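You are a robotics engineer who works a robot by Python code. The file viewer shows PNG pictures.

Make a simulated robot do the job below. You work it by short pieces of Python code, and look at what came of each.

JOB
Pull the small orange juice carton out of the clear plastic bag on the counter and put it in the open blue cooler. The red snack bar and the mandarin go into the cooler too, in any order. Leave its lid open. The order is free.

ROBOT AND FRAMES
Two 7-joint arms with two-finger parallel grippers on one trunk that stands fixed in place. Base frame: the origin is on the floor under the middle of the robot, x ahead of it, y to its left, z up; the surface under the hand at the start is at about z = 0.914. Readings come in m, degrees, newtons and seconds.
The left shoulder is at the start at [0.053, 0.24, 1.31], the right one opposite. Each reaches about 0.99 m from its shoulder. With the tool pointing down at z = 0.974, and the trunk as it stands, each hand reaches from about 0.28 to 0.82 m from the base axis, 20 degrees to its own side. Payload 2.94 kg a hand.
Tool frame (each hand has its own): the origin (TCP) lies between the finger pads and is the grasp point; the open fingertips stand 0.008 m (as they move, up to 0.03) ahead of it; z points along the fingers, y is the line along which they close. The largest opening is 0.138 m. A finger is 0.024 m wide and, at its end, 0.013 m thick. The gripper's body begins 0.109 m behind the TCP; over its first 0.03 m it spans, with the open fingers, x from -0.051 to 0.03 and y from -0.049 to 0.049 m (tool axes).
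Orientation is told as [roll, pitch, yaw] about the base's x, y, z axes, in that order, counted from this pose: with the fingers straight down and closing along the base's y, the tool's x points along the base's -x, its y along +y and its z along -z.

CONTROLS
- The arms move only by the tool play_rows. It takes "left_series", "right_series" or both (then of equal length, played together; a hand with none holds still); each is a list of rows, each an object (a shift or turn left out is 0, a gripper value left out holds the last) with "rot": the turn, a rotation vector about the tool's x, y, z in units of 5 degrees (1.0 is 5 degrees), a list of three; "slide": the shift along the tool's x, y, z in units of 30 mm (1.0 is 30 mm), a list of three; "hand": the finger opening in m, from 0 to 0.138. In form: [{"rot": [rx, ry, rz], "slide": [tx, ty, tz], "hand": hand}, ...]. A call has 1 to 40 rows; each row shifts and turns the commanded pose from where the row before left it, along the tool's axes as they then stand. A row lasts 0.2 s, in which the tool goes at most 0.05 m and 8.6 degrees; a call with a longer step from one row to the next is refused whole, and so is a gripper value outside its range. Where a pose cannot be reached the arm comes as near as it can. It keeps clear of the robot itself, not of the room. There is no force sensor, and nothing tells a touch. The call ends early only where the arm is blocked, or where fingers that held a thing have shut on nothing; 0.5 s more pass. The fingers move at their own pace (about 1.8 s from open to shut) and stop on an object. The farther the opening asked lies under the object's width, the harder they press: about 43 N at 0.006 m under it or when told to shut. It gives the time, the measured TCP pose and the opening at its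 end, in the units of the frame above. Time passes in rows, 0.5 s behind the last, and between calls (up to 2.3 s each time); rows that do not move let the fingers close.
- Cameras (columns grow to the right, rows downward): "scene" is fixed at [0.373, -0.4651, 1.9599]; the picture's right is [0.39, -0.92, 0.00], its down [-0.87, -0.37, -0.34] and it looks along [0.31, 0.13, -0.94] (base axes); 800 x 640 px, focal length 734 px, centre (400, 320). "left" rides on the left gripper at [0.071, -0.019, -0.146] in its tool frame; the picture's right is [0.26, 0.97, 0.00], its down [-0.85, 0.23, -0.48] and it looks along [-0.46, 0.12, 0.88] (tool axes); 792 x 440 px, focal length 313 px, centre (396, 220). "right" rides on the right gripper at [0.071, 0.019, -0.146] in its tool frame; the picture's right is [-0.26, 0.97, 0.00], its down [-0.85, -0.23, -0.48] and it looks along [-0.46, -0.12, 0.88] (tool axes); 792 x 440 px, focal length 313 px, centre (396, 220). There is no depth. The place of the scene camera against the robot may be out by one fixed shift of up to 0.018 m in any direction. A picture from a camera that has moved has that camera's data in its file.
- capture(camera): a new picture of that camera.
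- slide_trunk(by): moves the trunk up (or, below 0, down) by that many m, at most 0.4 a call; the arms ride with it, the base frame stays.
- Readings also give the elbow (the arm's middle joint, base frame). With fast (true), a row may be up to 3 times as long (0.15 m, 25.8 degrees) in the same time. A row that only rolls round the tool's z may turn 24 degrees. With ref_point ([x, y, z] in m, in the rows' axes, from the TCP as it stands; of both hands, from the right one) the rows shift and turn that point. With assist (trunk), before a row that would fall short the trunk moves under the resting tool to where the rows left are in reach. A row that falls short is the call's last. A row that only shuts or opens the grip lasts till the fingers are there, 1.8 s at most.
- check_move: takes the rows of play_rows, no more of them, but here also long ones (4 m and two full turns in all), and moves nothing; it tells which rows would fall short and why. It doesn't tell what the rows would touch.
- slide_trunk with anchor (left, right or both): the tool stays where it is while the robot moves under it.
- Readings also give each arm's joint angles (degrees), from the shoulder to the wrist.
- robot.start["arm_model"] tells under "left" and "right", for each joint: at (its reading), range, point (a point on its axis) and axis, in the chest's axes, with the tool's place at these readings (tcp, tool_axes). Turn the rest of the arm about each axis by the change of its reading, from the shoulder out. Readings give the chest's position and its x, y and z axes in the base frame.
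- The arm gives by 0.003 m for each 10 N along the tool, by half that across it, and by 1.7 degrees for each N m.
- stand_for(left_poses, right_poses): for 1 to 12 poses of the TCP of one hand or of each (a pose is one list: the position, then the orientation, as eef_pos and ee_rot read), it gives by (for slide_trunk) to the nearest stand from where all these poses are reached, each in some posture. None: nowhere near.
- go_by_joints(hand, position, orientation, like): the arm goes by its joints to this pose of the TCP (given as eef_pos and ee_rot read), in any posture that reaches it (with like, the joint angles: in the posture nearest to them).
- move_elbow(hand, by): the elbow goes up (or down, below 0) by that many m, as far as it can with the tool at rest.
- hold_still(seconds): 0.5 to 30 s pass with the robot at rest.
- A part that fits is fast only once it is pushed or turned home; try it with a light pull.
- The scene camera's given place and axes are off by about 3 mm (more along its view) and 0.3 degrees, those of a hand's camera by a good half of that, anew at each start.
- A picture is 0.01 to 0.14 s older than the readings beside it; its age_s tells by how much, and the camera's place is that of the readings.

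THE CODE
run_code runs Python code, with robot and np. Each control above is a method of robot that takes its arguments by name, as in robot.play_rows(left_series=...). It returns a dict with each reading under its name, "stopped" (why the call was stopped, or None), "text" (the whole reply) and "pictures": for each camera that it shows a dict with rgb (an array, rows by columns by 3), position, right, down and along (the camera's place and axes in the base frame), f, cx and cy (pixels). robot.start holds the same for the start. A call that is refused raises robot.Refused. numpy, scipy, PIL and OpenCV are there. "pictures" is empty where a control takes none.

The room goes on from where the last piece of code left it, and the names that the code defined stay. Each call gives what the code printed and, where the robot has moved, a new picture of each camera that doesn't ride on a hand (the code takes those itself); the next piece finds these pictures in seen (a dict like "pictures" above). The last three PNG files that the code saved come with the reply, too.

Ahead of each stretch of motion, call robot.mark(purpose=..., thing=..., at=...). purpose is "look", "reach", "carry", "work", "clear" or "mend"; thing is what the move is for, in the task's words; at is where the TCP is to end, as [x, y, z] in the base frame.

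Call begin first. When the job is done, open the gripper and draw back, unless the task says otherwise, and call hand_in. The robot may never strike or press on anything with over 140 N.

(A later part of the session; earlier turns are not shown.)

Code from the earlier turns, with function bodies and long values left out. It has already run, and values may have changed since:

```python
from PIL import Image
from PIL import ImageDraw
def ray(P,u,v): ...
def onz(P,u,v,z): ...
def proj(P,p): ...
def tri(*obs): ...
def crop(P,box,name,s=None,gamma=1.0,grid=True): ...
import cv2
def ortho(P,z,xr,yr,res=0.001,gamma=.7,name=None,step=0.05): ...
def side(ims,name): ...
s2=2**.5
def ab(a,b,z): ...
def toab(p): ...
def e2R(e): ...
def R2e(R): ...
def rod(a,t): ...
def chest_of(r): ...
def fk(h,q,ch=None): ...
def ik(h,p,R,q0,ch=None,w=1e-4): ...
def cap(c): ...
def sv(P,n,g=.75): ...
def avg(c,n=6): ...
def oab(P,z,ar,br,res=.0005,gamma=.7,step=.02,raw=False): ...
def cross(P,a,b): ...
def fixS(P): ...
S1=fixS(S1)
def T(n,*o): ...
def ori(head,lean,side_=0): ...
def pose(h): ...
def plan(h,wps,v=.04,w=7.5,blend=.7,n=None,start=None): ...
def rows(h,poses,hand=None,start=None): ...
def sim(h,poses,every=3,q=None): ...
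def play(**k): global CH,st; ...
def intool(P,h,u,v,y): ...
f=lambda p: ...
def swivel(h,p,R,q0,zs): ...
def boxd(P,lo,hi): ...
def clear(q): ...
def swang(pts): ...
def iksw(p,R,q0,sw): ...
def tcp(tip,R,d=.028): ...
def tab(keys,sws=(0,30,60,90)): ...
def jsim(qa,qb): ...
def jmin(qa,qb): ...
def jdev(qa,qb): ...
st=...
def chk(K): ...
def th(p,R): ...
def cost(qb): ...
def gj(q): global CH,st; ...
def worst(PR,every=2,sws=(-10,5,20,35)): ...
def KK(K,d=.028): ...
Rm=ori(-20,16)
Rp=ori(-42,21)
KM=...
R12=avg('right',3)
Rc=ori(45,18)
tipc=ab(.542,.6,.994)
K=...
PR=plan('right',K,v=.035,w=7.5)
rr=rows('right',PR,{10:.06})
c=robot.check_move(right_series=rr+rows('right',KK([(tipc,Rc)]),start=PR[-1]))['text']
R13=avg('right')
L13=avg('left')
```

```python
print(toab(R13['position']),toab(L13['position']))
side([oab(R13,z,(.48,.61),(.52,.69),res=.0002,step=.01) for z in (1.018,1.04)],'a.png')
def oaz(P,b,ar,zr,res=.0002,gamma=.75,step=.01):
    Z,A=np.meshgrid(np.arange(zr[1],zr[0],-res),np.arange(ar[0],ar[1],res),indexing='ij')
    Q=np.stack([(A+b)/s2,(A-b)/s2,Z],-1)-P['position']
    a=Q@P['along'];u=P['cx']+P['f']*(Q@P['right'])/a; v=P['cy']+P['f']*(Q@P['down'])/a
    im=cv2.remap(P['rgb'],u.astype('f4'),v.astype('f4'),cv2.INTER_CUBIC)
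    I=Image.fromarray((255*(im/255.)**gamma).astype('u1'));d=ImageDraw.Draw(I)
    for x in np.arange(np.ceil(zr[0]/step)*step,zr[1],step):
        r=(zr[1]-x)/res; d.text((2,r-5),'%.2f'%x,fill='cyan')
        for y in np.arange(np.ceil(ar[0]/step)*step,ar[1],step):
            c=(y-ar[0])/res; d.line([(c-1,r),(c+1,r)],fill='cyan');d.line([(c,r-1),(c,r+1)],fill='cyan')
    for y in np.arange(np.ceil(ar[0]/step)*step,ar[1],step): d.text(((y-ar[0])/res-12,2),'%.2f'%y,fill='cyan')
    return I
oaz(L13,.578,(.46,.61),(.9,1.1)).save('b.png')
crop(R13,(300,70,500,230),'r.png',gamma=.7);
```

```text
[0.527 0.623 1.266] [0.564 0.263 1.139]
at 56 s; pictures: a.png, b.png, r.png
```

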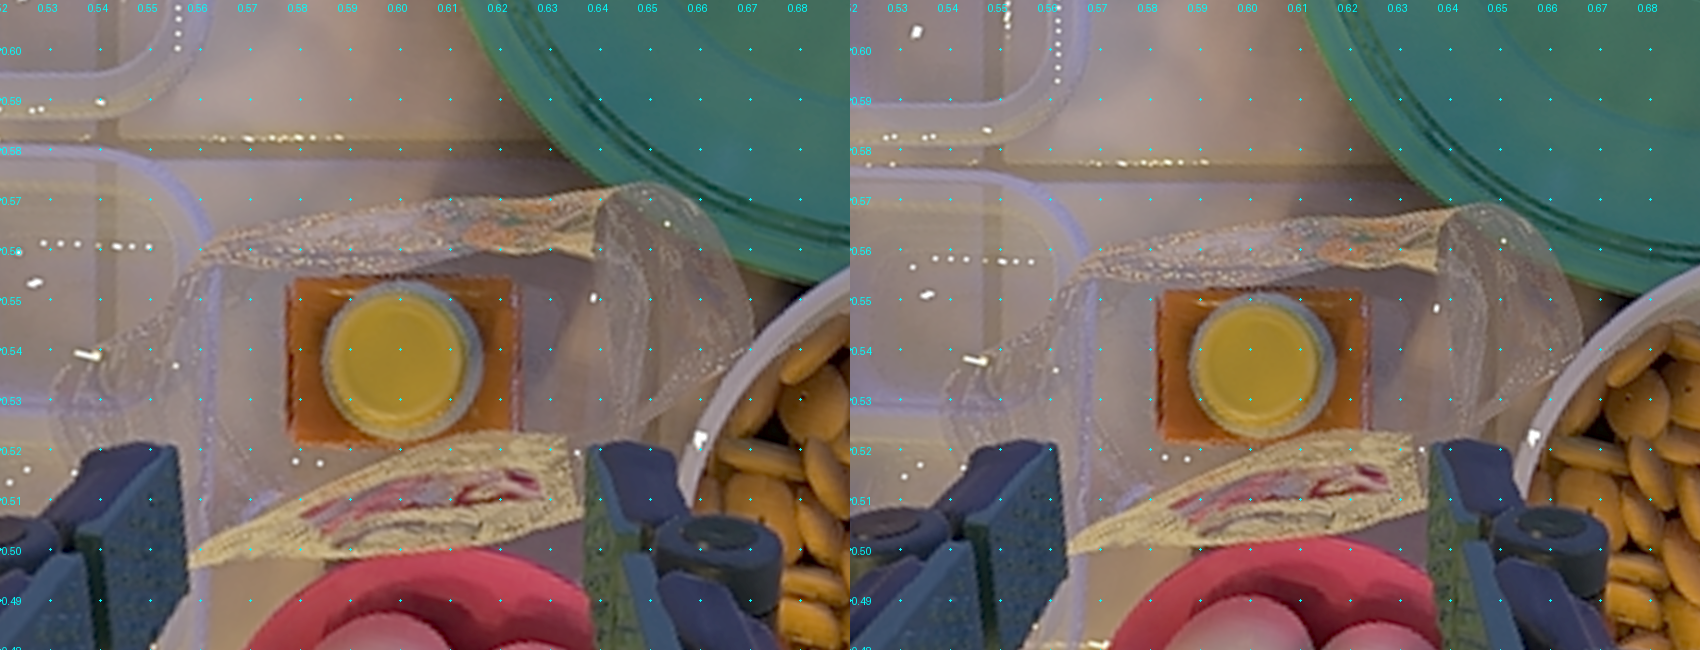

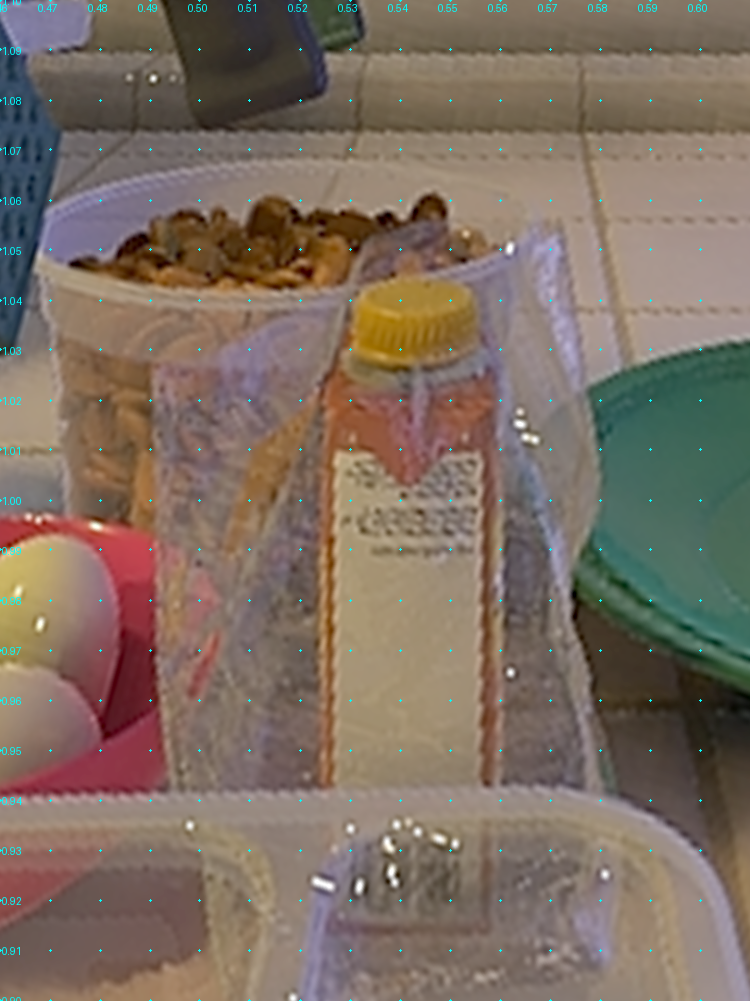

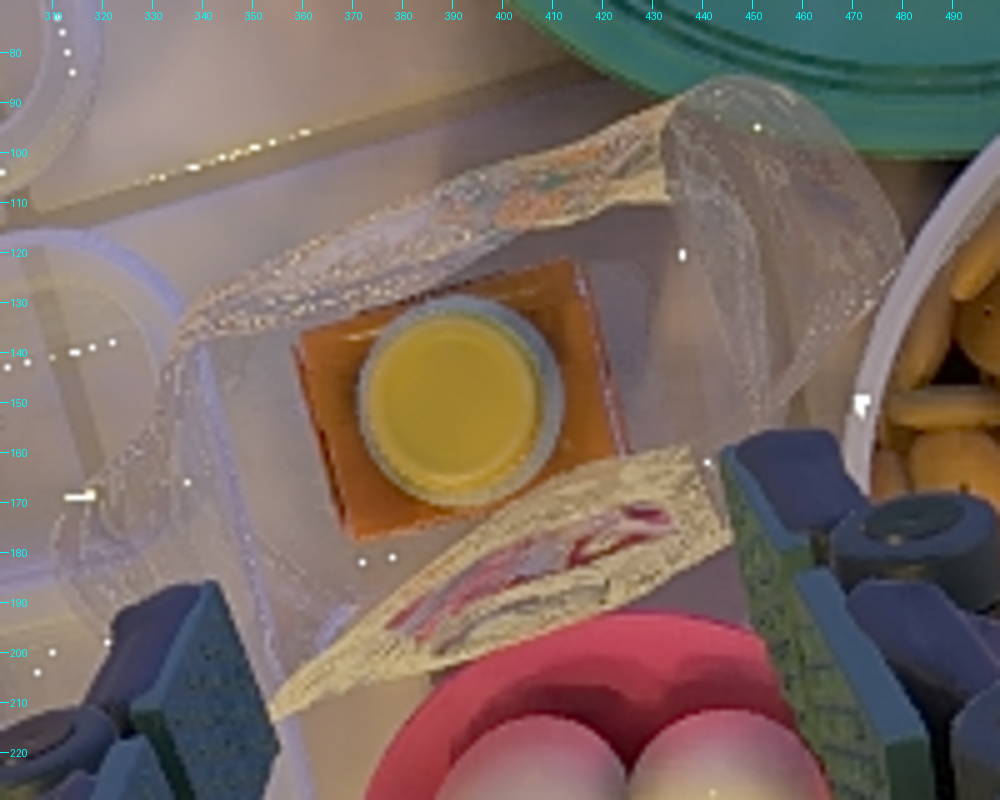

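```python
Rc=ori(45,14);tipc=ab(.544,.5992,1.001)
PR=plan('right',KK([(ab(.536,.5992,1.052),Rc,.02),(tipc,Rc,.014)],.027),blend=.6)
def liftpose(h,lean):
    # the carton's section at the bag's rim stays in the middle of the mouth
    R=ori(45,lean);D=R@Rc.T;piv=ab(.538,.5992,1.035-h);g=tcp(tipc,Rc,.027)
    return (ab(.5395,.5992,1.035)+D@(g-piv),R)
LP=[liftpose(.05,16.5),liftpose(.09,20),liftpose(.14,25)]
rr=rows('right',PR,{0:.0565})
c=robot.check_move(right_series=rr+rows('right',LP,start=PR[-1]))['text'];print(c);sim('right',[PR[-1]]+LP,1)
if c.startswith('every'):
    robot.mark(purpose='reach',thing='small orange juice carton',at=PR[-1][0].tolist())
    play(right_series=rr);print(toab(PR[-1][0]))
R14=avg('right');L14=avg('left');crop(R14,(260,70,540,310),'r.png',s=4,gamma=.7);oaz(L14,.578,(.46,.61),(.9,1.1)).save('b.png')
```

```text
every row is in reach
0 tcp [0.537 0.599 1.027] q [107.  29. -61.  31. -92.  93. -20.] err 0.0000 elb [0.154 0.513 1.179] reach 0.696
1 tcp [0.537 0.599 1.077] q [111.  30. -59.  28. -91.  95. -21.] err 0.0000 elb [0.152 0.506 1.203] reach 0.700
2 tcp [0.53  0.599 1.117] q [112.  33. -58.  32. -90.  95. -20.] err 0.0000 elb [0.136 0.515 1.218] reach 0.694
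3 tcp [0.514 0.599 1.165] q [113.  38. -55.  38. -89.  94. -17.] err 0.0000 elb [0.108 0.531 1.231] reach 0.682
stopped None t 57.7 chest [0.0591, -0.0006, 1.0825]
right ab [0.5377, 0.5989, 1.0285] [0.2, 14.3, -134.9] open 0.056 q [107.2, 29.8, -60.9, 31.5, -91.5, 92.8, -19.6] elb [0.152 0.515 1.178]
[0.537 0.599 1.027]
at 58 s; pictures: scene, r.png, b.png
```

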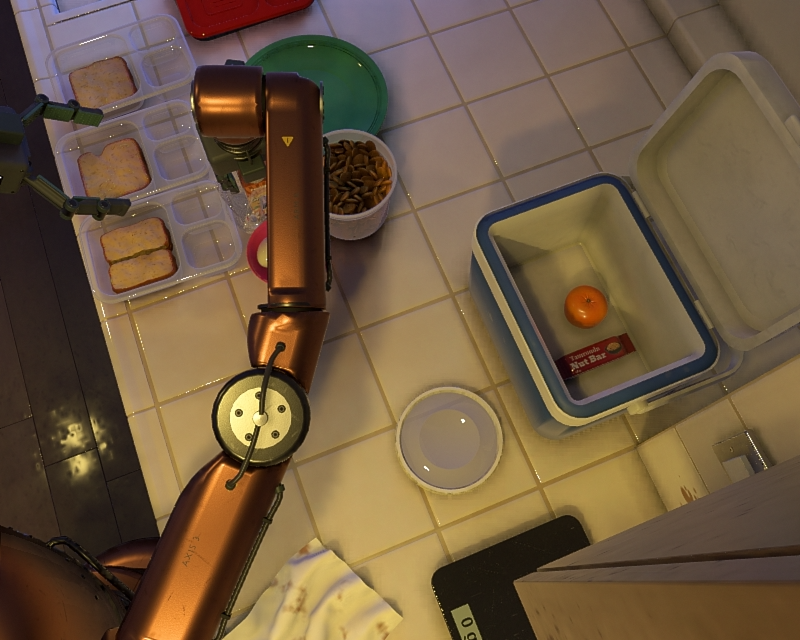

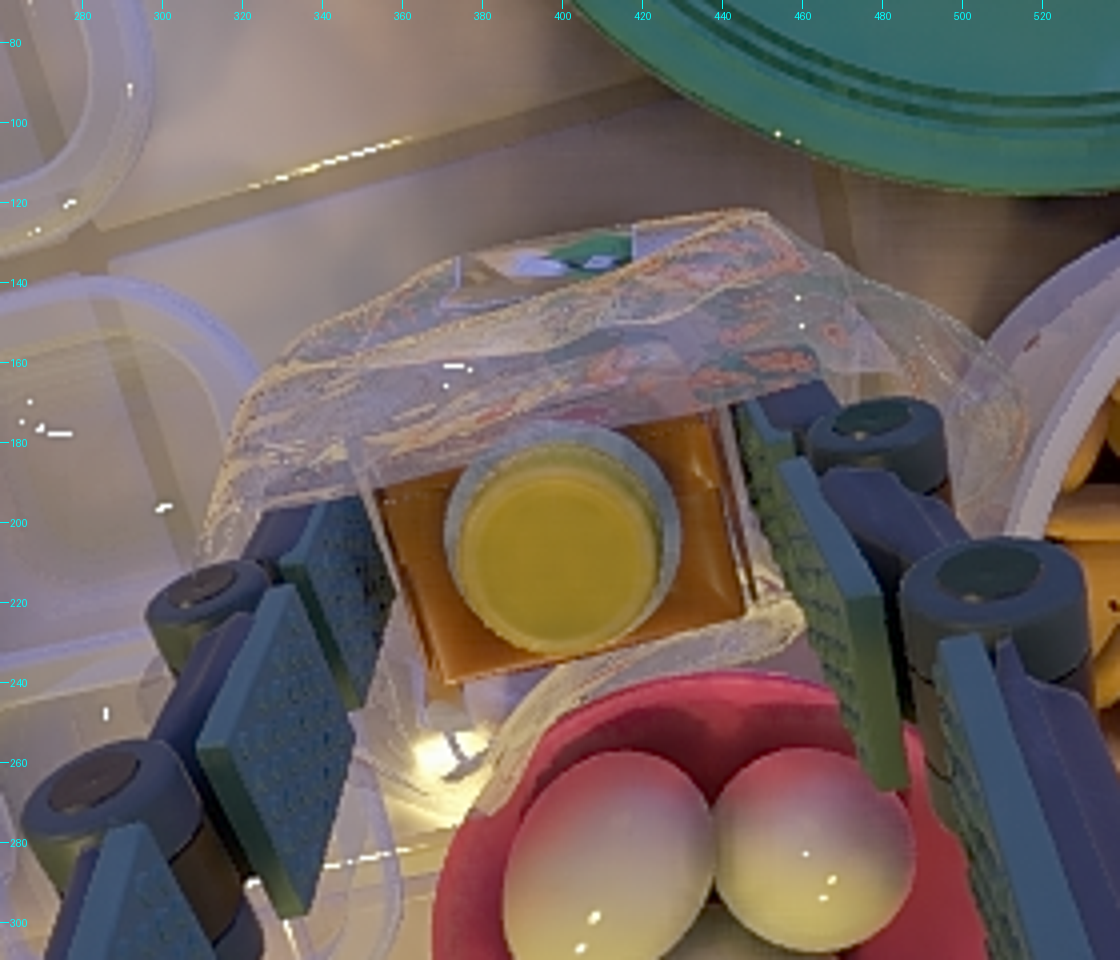

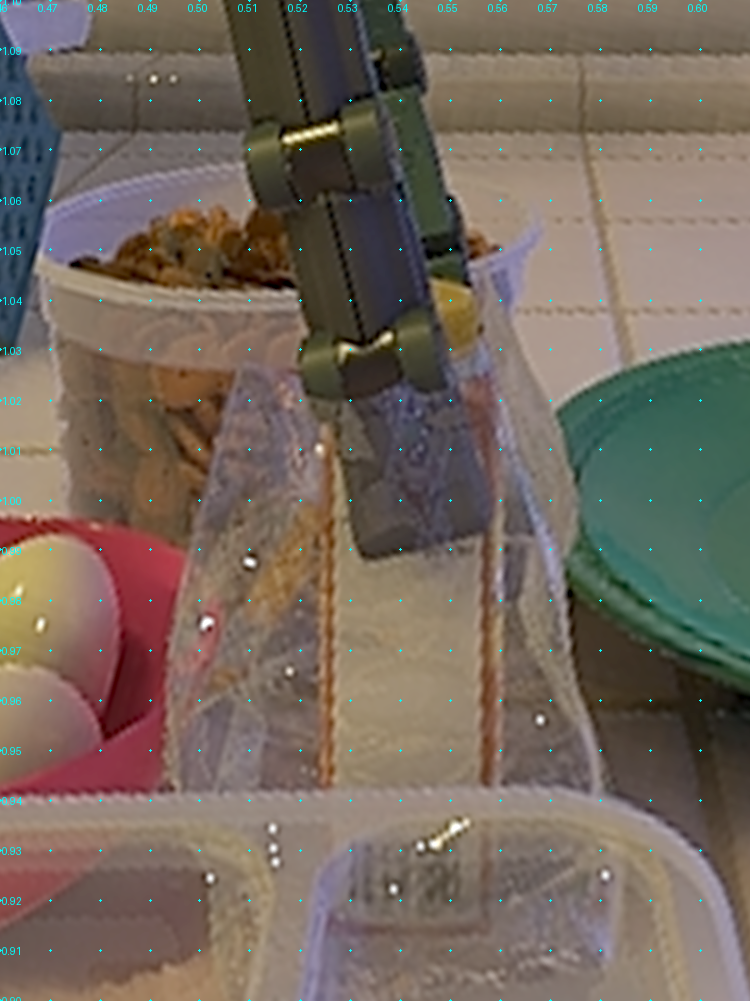

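```python
R14=avg('right',16)
crop(R14,(410,140,530,290),'r.png',s=7,gamma=.6)
S14=fixS(avg('scene',10));side([crop(S14,(200,140,300,250),'s.png',s=7,gamma=.6),crop(S1,(200,140,300,250),'s.png',s=7,gamma=.6)],'s.png')
side([oab(P,1.022,(.48,.61),(.52,.69),res=.0002,step=.01,gamma=.6) for P in (R13,R14)],'a.png');print(toab(R14['position']))
```

```text
[0.57  0.617 1.186]
at 58 s; pictures: r.png, s.png, a.png
```

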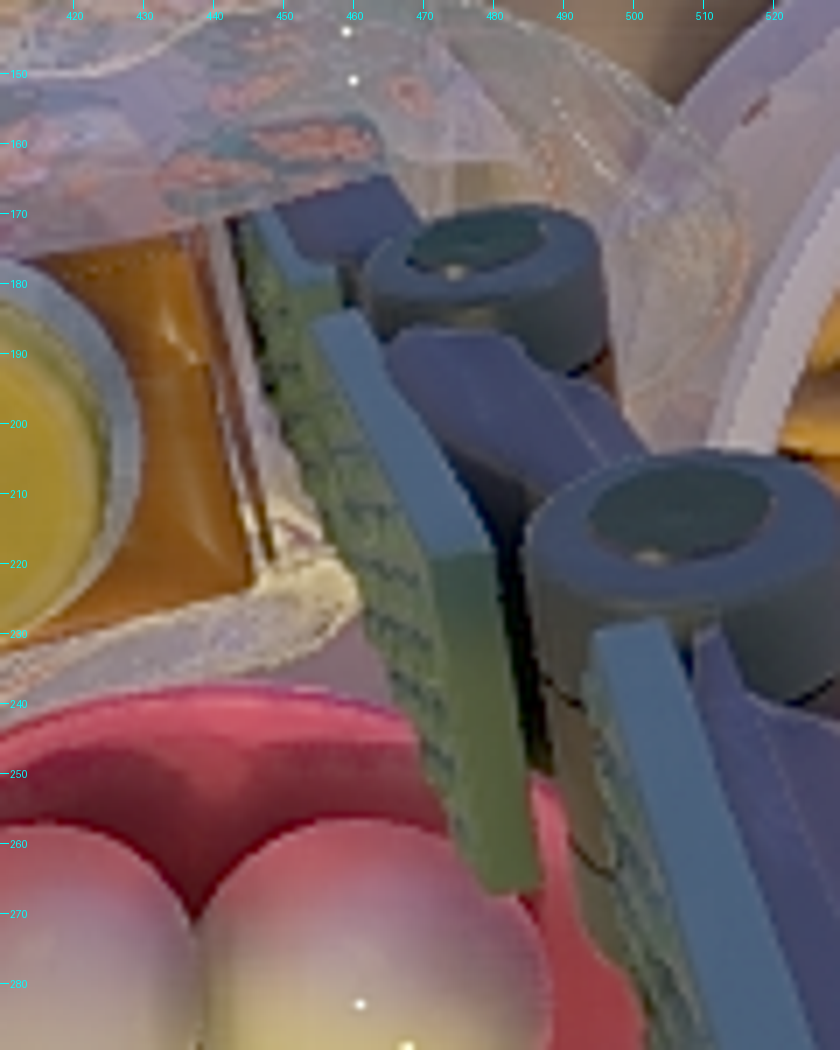

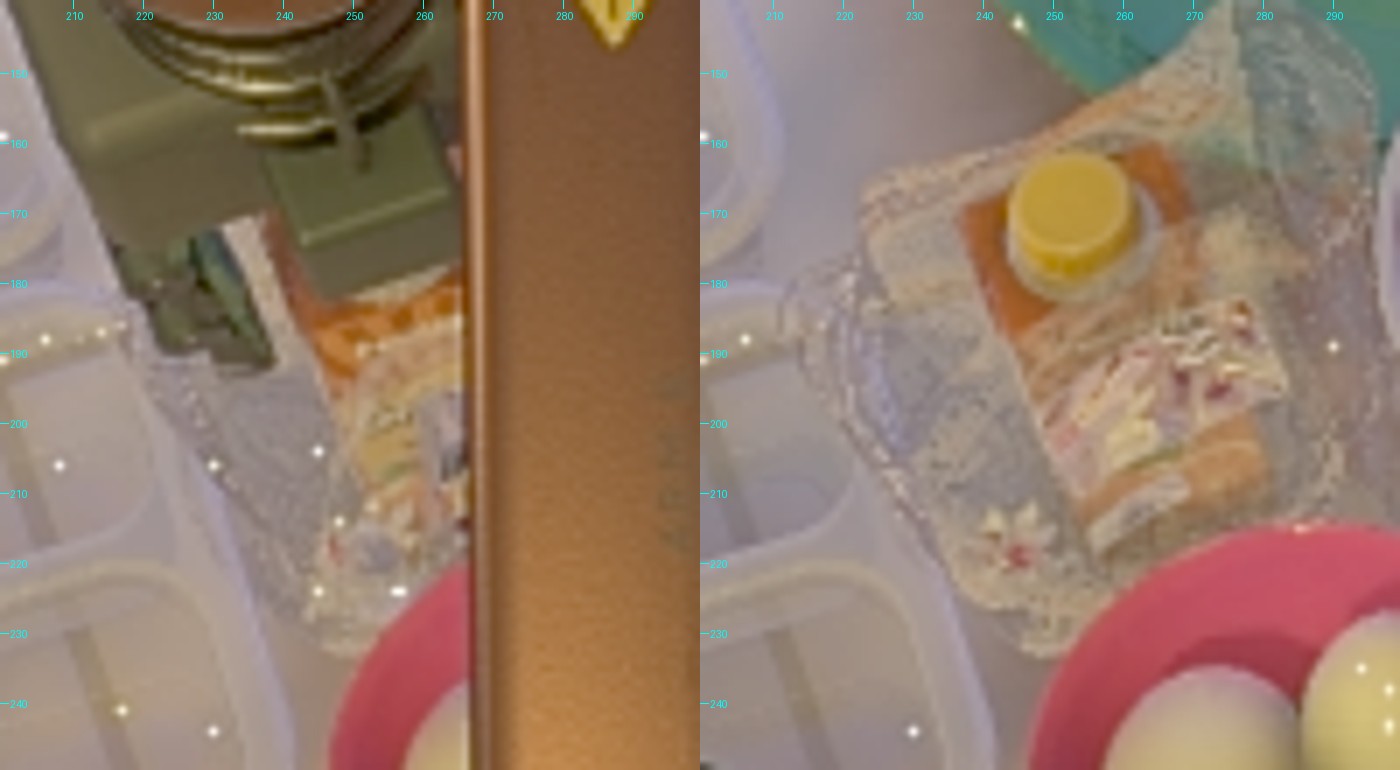

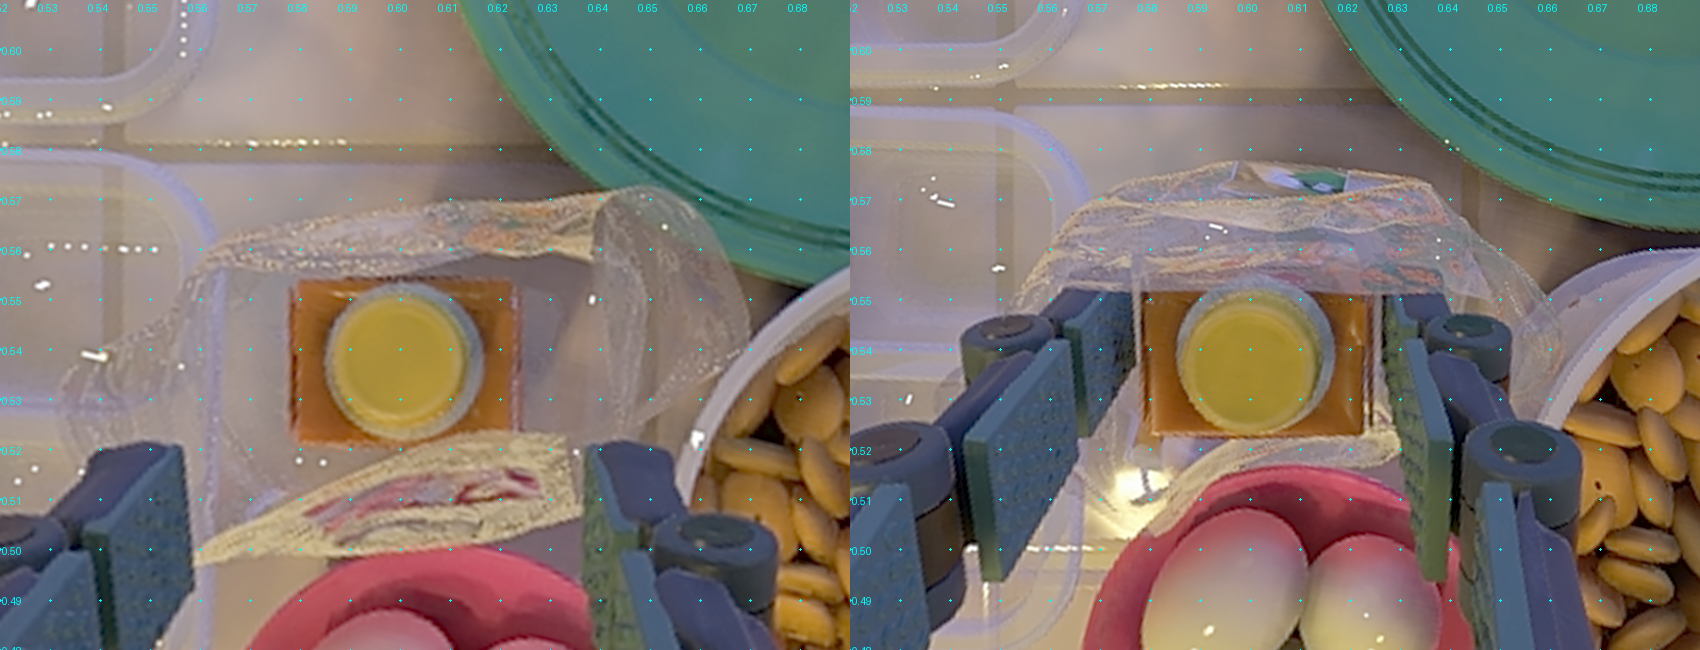

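```python
play(right_series=[{'hand':.0415}])
G=pose('right')
robot.mark(purpose='work',thing='small orange juice carton',at=liftpose(.14,25)[0].tolist())
PR=plan('right',[liftpose(.04,15.8)],v=.012,blend=.6)
play(right_series=rows('right',PR))
R15=avg('right');L15=avg('left');crop(R15,(260,70,540,310),'r.png',s=4,gamma=.7);oaz(L15,.578,(.46,.61),(.9,1.1)).save('b.png')
```

```text
stopped None t 59.0 chest [0.0592, -0.0005, 1.0825]
right ab [0.5378, 0.5986, 1.0283] [0.1, 13.8, -134.9] open 0.0461 q [107.4, 29.4, -61.0, 30.6, -91.6, 93.2, -20.0] elb [0.154 0.512 1.179]
stopped None t 60.9 chest [0.0592, -0.0005, 1.0825]
right ab [0.5382, 0.5985, 1.0661] [0.0, 16.0, -135.0] open 0.0461 q [110.2, 29.8, -60.2, 28.7, -90.8, 94.1, -20.8] elb [0.154 0.506 1.2  ]
at 61 s; pictures: scene, r.png, b.png
```

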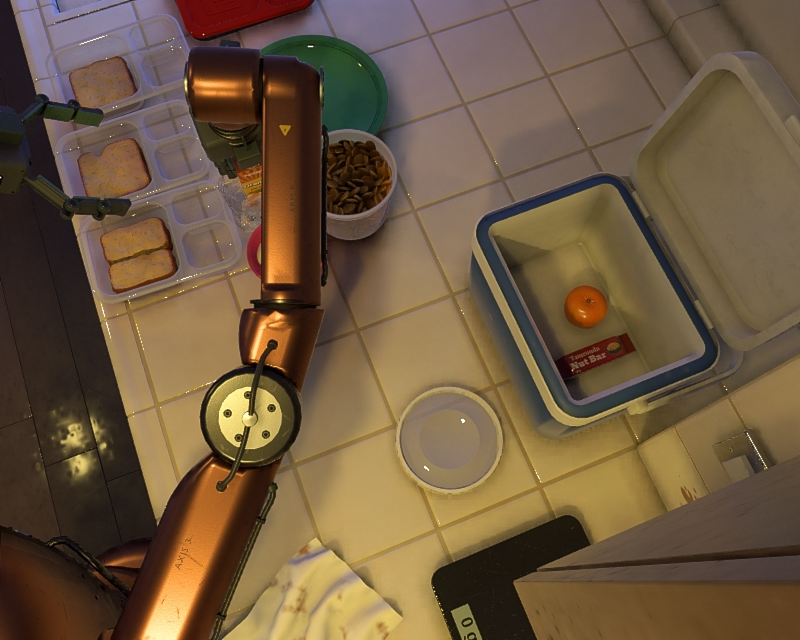

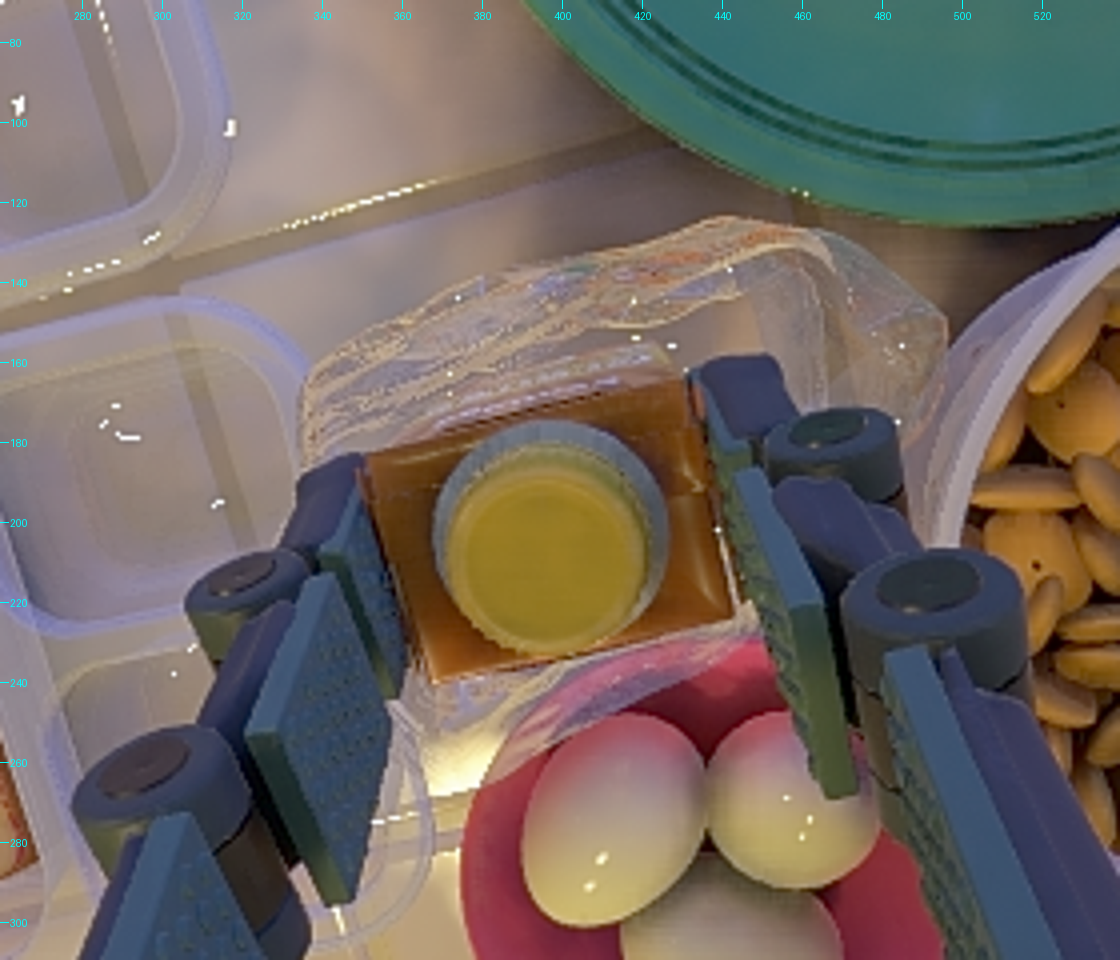

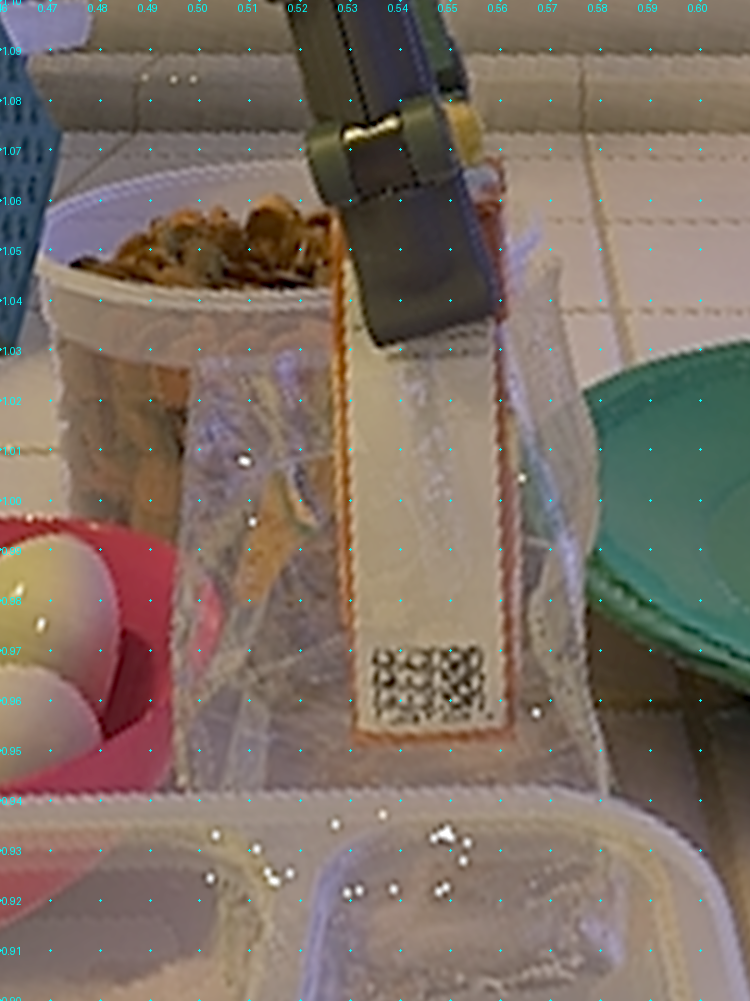

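```python
PR=plan('right',[liftpose(.08,18.5)],v=.014,blend=.6)
play(right_series=rows('right',PR))
R16=avg('right');L16=avg('left');crop(R16,(260,70,540,310),'r.png',s=4,gamma=.7);oaz(L16,.578,(.46,.61),(.9,1.1)).save('b.png')
```

```text
stopped None t 62.7 chest [0.0592, -0.0005, 1.0825]
right ab [0.5335, 0.6017, 1.108] [-0.3, 18.4, -135.0] open 0.0461 q [112.7, 31.3, -59.2, 28.1, -89.8, 95.1, -21.4] elb [0.145 0.506 1.219]
at 63 s; pictures: scene, r.png, b.png
```

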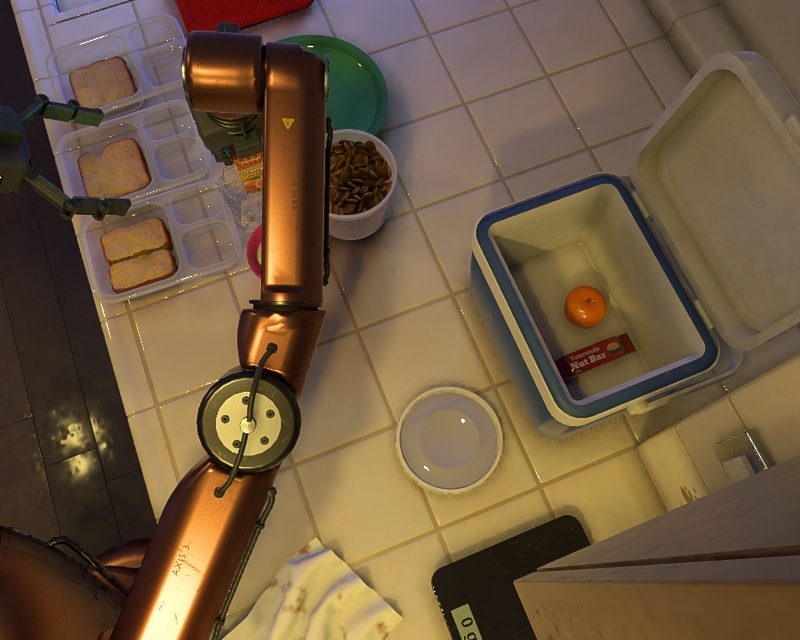

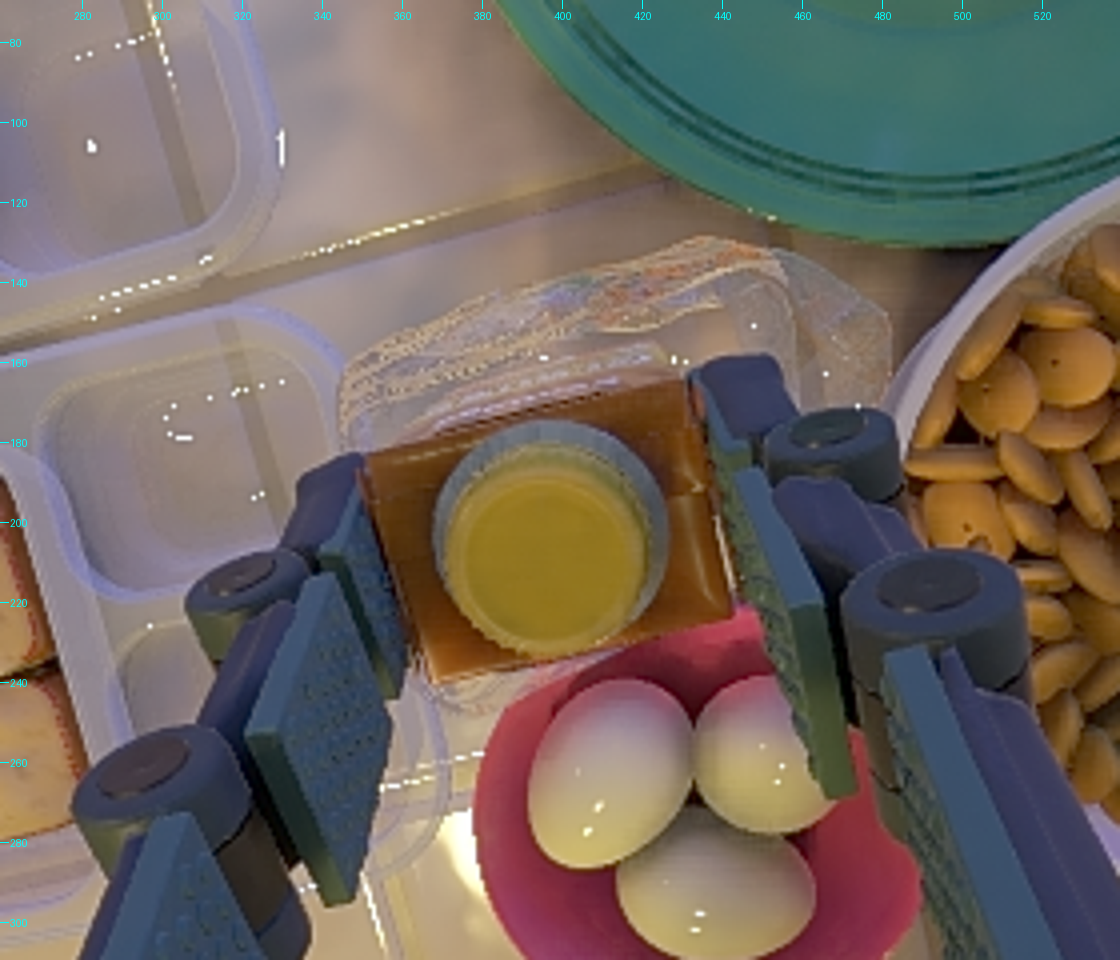

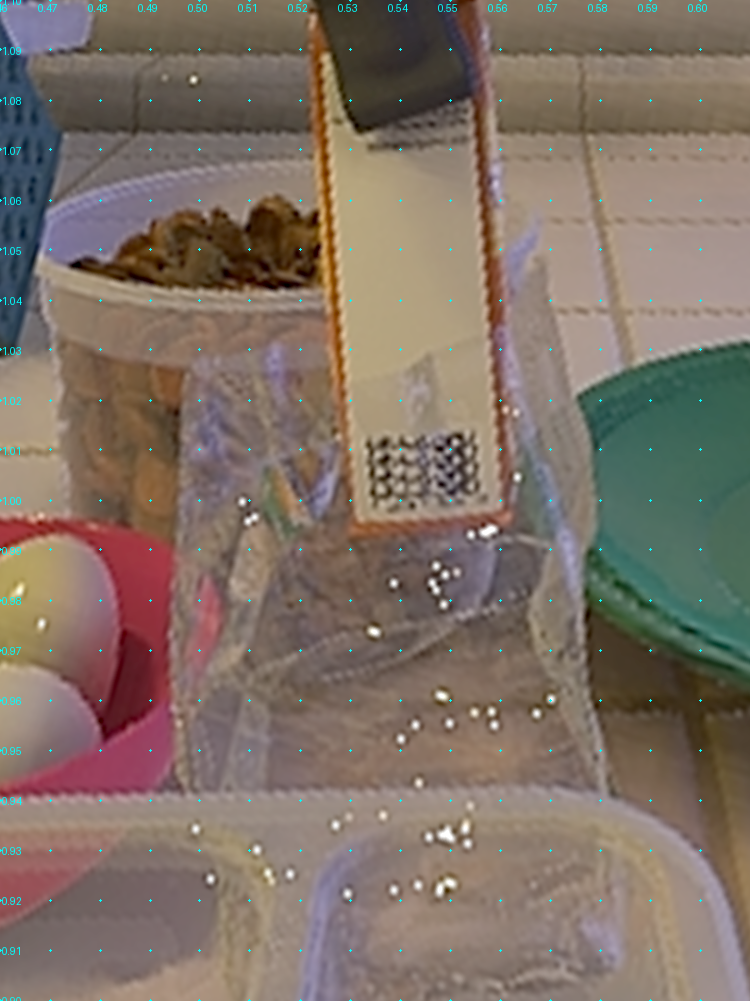

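```python
S16=fixS(avg('scene'));print('mand',toab(onz(S16,586,306,.961)),'bar',toab(onz(S16,596,356,.946)))
off=G[1].T@(ab(.538,.5986,.9155)-G[0])
def KB(K): return [(k[0]-k[1]@off,)+tuple(k[1:]) for k in K]
KA=[liftpose(.145,24)+(.02,)]+KB([(ab(.515,.615,1.09),ori(40,25),.022),(ab(.44,.70,1.11),ori(10,25)),(ab(.325,.82,1.12),ori(-25,27)),(ab(.22,.912,1.117),ori(-43,28)),(ab(.2,.912,1.04),ori(-45,21),.025)])
KE=KB([(ab(.192,.906,.97),ori(-45,15.5),.025),(ab(.19,.905,.9385),ori(-45,14),.01)])
PR=plan('right',KA+KE,v=.03,w=6)
print(len(PR),robot.check_move(right_series=rows('right',PR))['text']);worst(PR,3,(-10,5,20))
for p,R in PR: print(toab(p+R@off),end=' ')
```

```text
mand [0.185 0.978 0.961] bar [0.115 0.963 0.946]
32 every row is in reach
0 tip [0.541 0.601 1.086] cab [0.261, 0.246, 0.237] wall 0.404 cool 0.254 e 0.0000 reach 0.700 [118.  34. -85.  29. -66.  89. -23.]
3 tip [0.527 0.601 1.137] cab [0.224, 0.207, 0.199] wall 0.382 cool 0.263 e 0.0000 reach 0.690 [121.  39. -84.  35. -64.  87. -20.]
6 tip [0.494 0.627 1.178] cab [0.187, 0.17, 0.165] wall 0.357 cool 0.273 e 0.0000 reach 0.681 [124.  45. -83.  39. -67.  88. -11.]
9 tip [0.45  0.674 1.19 ] cab [0.158, 0.141, 0.138] wall 0.333 cool 0.271 e 0.0000 reach 0.673 [124.  50. -82.  43. -75.  90.   5.]
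12 tip [0.4   0.727 1.198] cab [0.132, 0.116, 0.115] wall 0.312 cool 0.267 e 0.0000 reach 0.669 [125.  54. -82.  44. -82.  93.  18.]
15 tip [0.344 0.784 1.203] cab [0.11, 0.096, 0.097] wall 0.292 cool 0.262 e 0.0000 reach 0.673 [125.  56. -82.  42. -90.  96.  29.]
18 tip [0.281 0.843 1.204] cab [0.088, 0.075, 0.077] wall 0.253 cool 0.254 e 0.0000 reach 0.684 [125.  58. -83.  37. -96.  97.  34.]
21 tip [0.22  0.896 1.191] cab [0.071, 0.059, 0.058] wall 0.198 cool 0.238 e 0.0000 reach 0.698 [ 123.   60.  -83.   30. -100.   97.   35.]
24 tip [0.2   0.907 1.123] cab [0.079, 0.06, 0.05] wall 0.16 cool 0.192 e 0.0000 reach 0.697 [117.  62. -83.  30. -95.  97.  36.]
27 tip [0.192 0.91  1.055] cab [0.102, 0.08, 0.063] wall 0.137 cool 0.149 e 0.0000 reach 0.695 [110.  63. -83.  31. -91.  95.  36.]
30 tip [0.19  0.911 1.027] cab [0.115, 0.092, 0.073] wall 0.13 cool 0.131 e 0.0000 reach 0.693 [107.  63. -82.  32. -90.  94.  36.]
[0.542 0.601 1.   ] [0.541 0.6   1.014] [0.538 0.6   1.032] [0.535 0.6   1.052] [0.528 0.605 1.069] [0.517 0.615 1.084] [0.504 0.628 1.092] [0.49  0.645 1.097] [0.475 0.662 1.101] [0.46  0.678 1.105] [0.444 0.696 1.108] [0.427 0.714 1.111] [0.408 0.735 1.113] [0.389 0.755 1.115] [0.37  0.775 1.116] [0.35  0.795 1.118] [0.329 0.815 1.119] [0.307 0.836 1.119] [0.284 0.856 1.119] [0.26  0.877 1.118] [0.238 0.896 1.116] [0.221 0.909 1.106] [0.212 0.912 1.085] [0.206 0.912 1.061] [0.2   0.911 1.037] [0.197 0.91  1.012] [0.194 0.908 0.989] [0.192 0.906 0.97 ] [0.191 0.906 0.957] [0.191 0.905 0.948] [0.19  0.905 0.941] [0.19  0.905 0.939]
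at 63 s; pictures: scene
```

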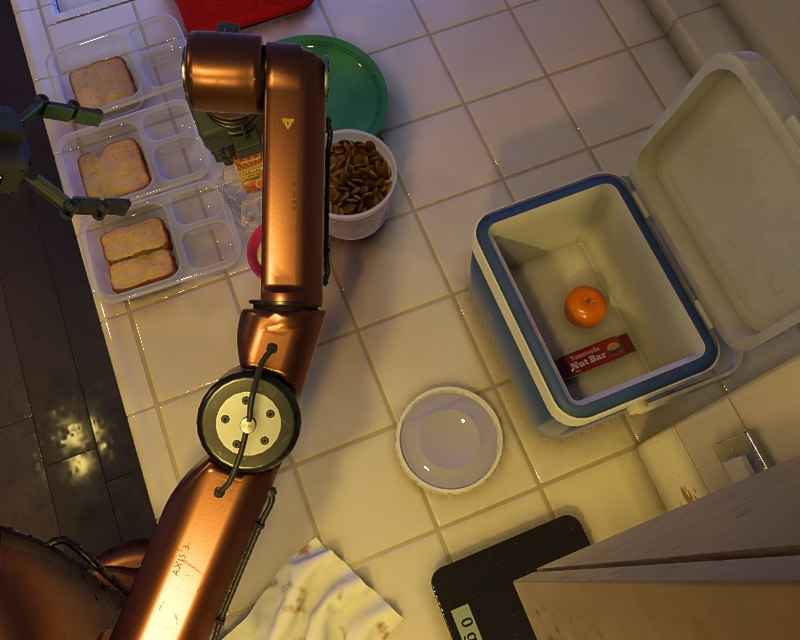

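```python
robot.mark(purpose='carry',thing='small orange juice carton',at=PR[-1][0].tolist())
PR=plan('right',KA+KE[:1],v=.03,w=6)
play(right_series=rows('right',PR));p,R=pose('right');print(toab(p+R@off))
R17=avg('right');L17=avg('left');sv(R17,'r.png',.55);crop(R17,(260,70,540,310),'r2.png',s=4,gamma=.6);sv(L17,'l.png')
```

```text
stopped None t 68.9 chest [0.0593, -0.0009, 1.0825]
right ab [0.1895, 0.9003, 1.0838] [-0.1, 15.6, 134.8] open 0.0461 q [106.4, 62.9, -68.4, 32.9, -102.4, 99.1, 36.3] elb [-0.041  0.598  1.218]
[0.19  0.904 0.971]
at 69 s; pictures: scene, r.png, r2.png, l.png
```

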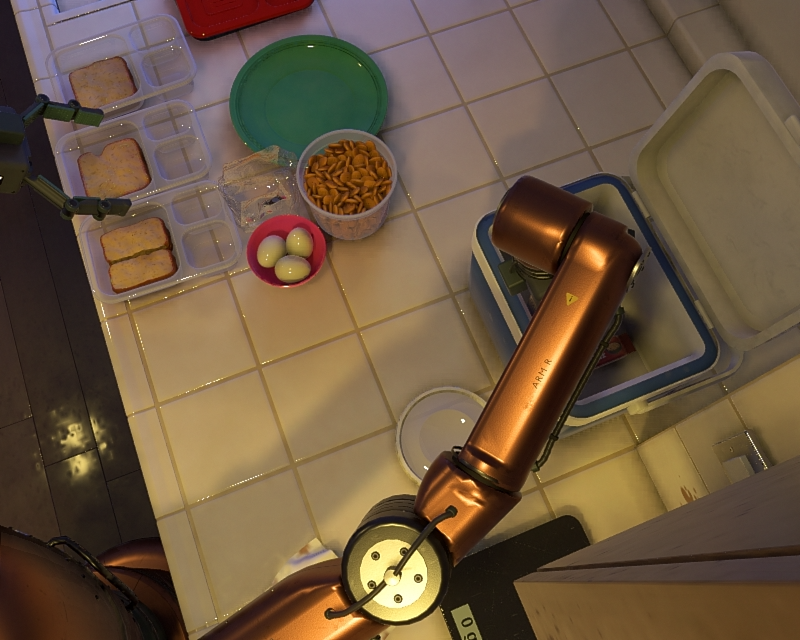

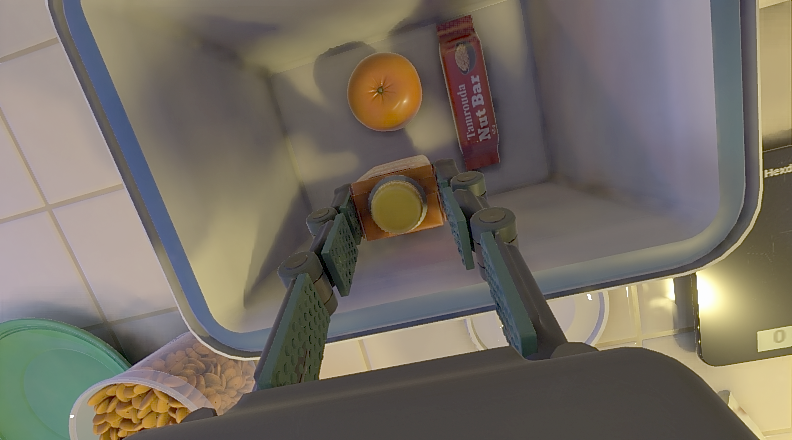

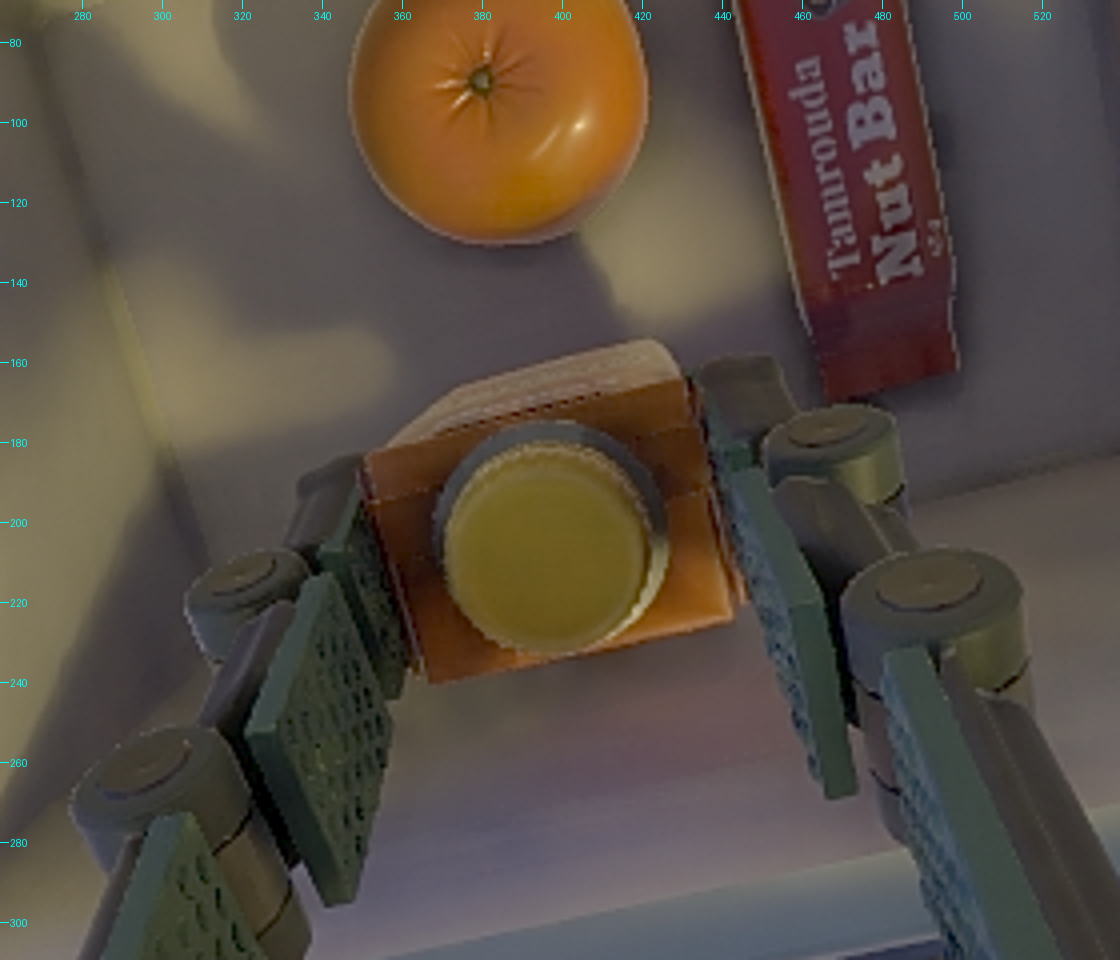

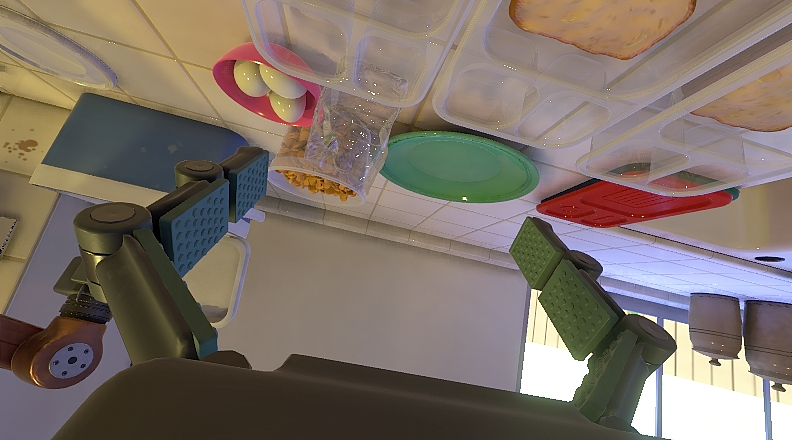

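```python
PR=plan('right',KB([(ab(.19,.906,.938),ori(-45,14),.01)]),blend=.6)
play(right_series=rows('right',PR));p,R=pose('right');print(toab(p+R@off))
if not st['stopped']:
    robot.mark(purpose='clear',thing='small orange juice carton',at=ab(.31,.66,1.16).tolist())
    play(right_series=[{'hand':.075}])
R18=avg('right');sv(R18,'r.png',.55)
```

```text
stopped None t 70.5 chest [0.0588, -0.0006, 1.0827]
right ab [0.1918, 0.9042, 1.0535] [0.2, 14.3, 135.1] open 0.0461 q [103.7, 62.0, -68.2, 31.8, -101.5, 97.5, 35.9] elb [-0.037  0.6    1.201]
[0.192 0.905 0.941]
stopped None t 71.4 chest [0.0592, -0.0009, 1.0825]
right ab [0.1909, 0.9052, 1.051] [0.1, 14.3, 135.1] open 0.075 q [103.3, 62.3, -68.1, 32.4, -101.4, 97.3, 36.2] elb [-0.039  0.602  1.202]
at 71 s; pictures: scene, r.png
```

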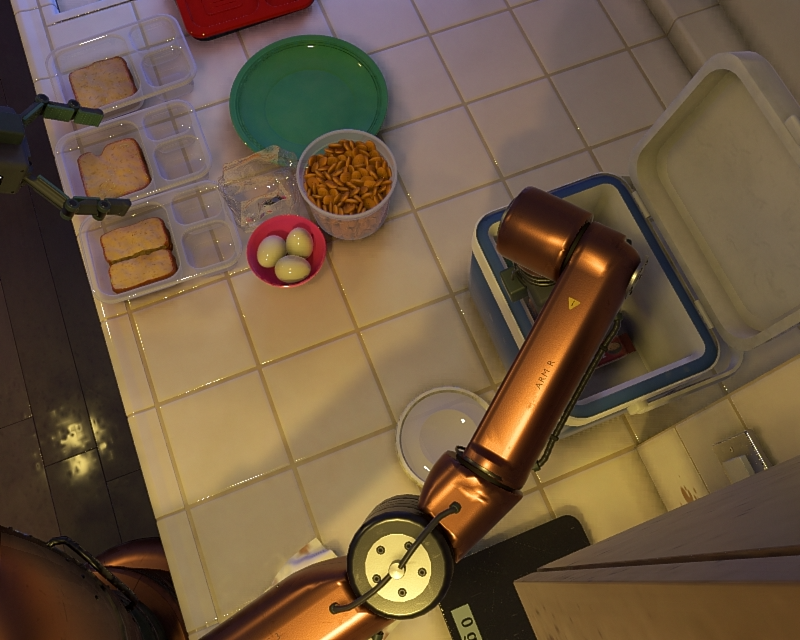

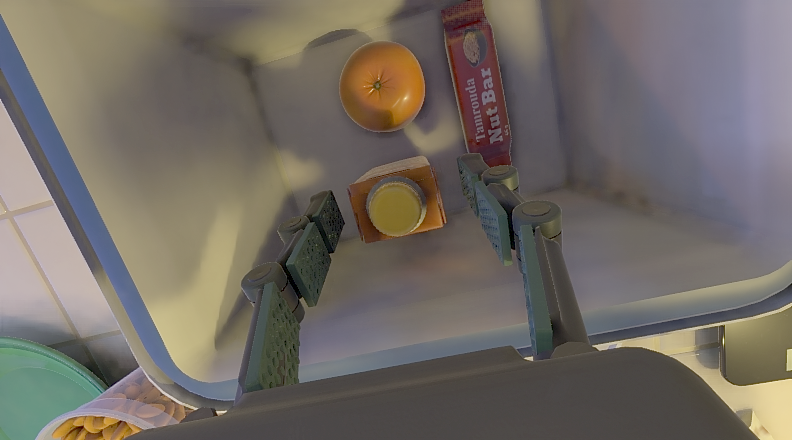

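```python
PR=plan('right',KK([(ab(.191,.905,1.085),ori(-45,17),.022),(ab(.21,.89,1.135),ori(-44,22)),(ab(.3,.73,1.14),ori(-28,22))]),v=.035,w=6)
rr=rows('right',PR);c=robot.check_move(right_series=rr)['text'];print(c)
if c.startswith('every'): play(right_series=rr)
S19=fixS(avg('scene'));R19=avg('right');sv(R19,'r.png',.6)
crop(S19,(440,130,800,470),'c.png',s=3,gamma=.7)
Image.fromarray(np.clip(np.abs(S19['rgb'].astype(int)-S1['rgb'])*3,0,255).astype('u1')).save('d.png')
```

```text
every row is in reach
stopped None t 74.5 chest [0.0589, -0.0011, 1.0832]
right ab [0.2971, 0.7203, 1.1666] [-0.3, 22.1, 151.7] open 0.075 q [111.9, 62.7, -62.4, 64.5, -99.6, 106.8, 51.6] elb [-0.039  0.583  1.245]
at 74 s; pictures: scene, r.png, c.png, d.png
```

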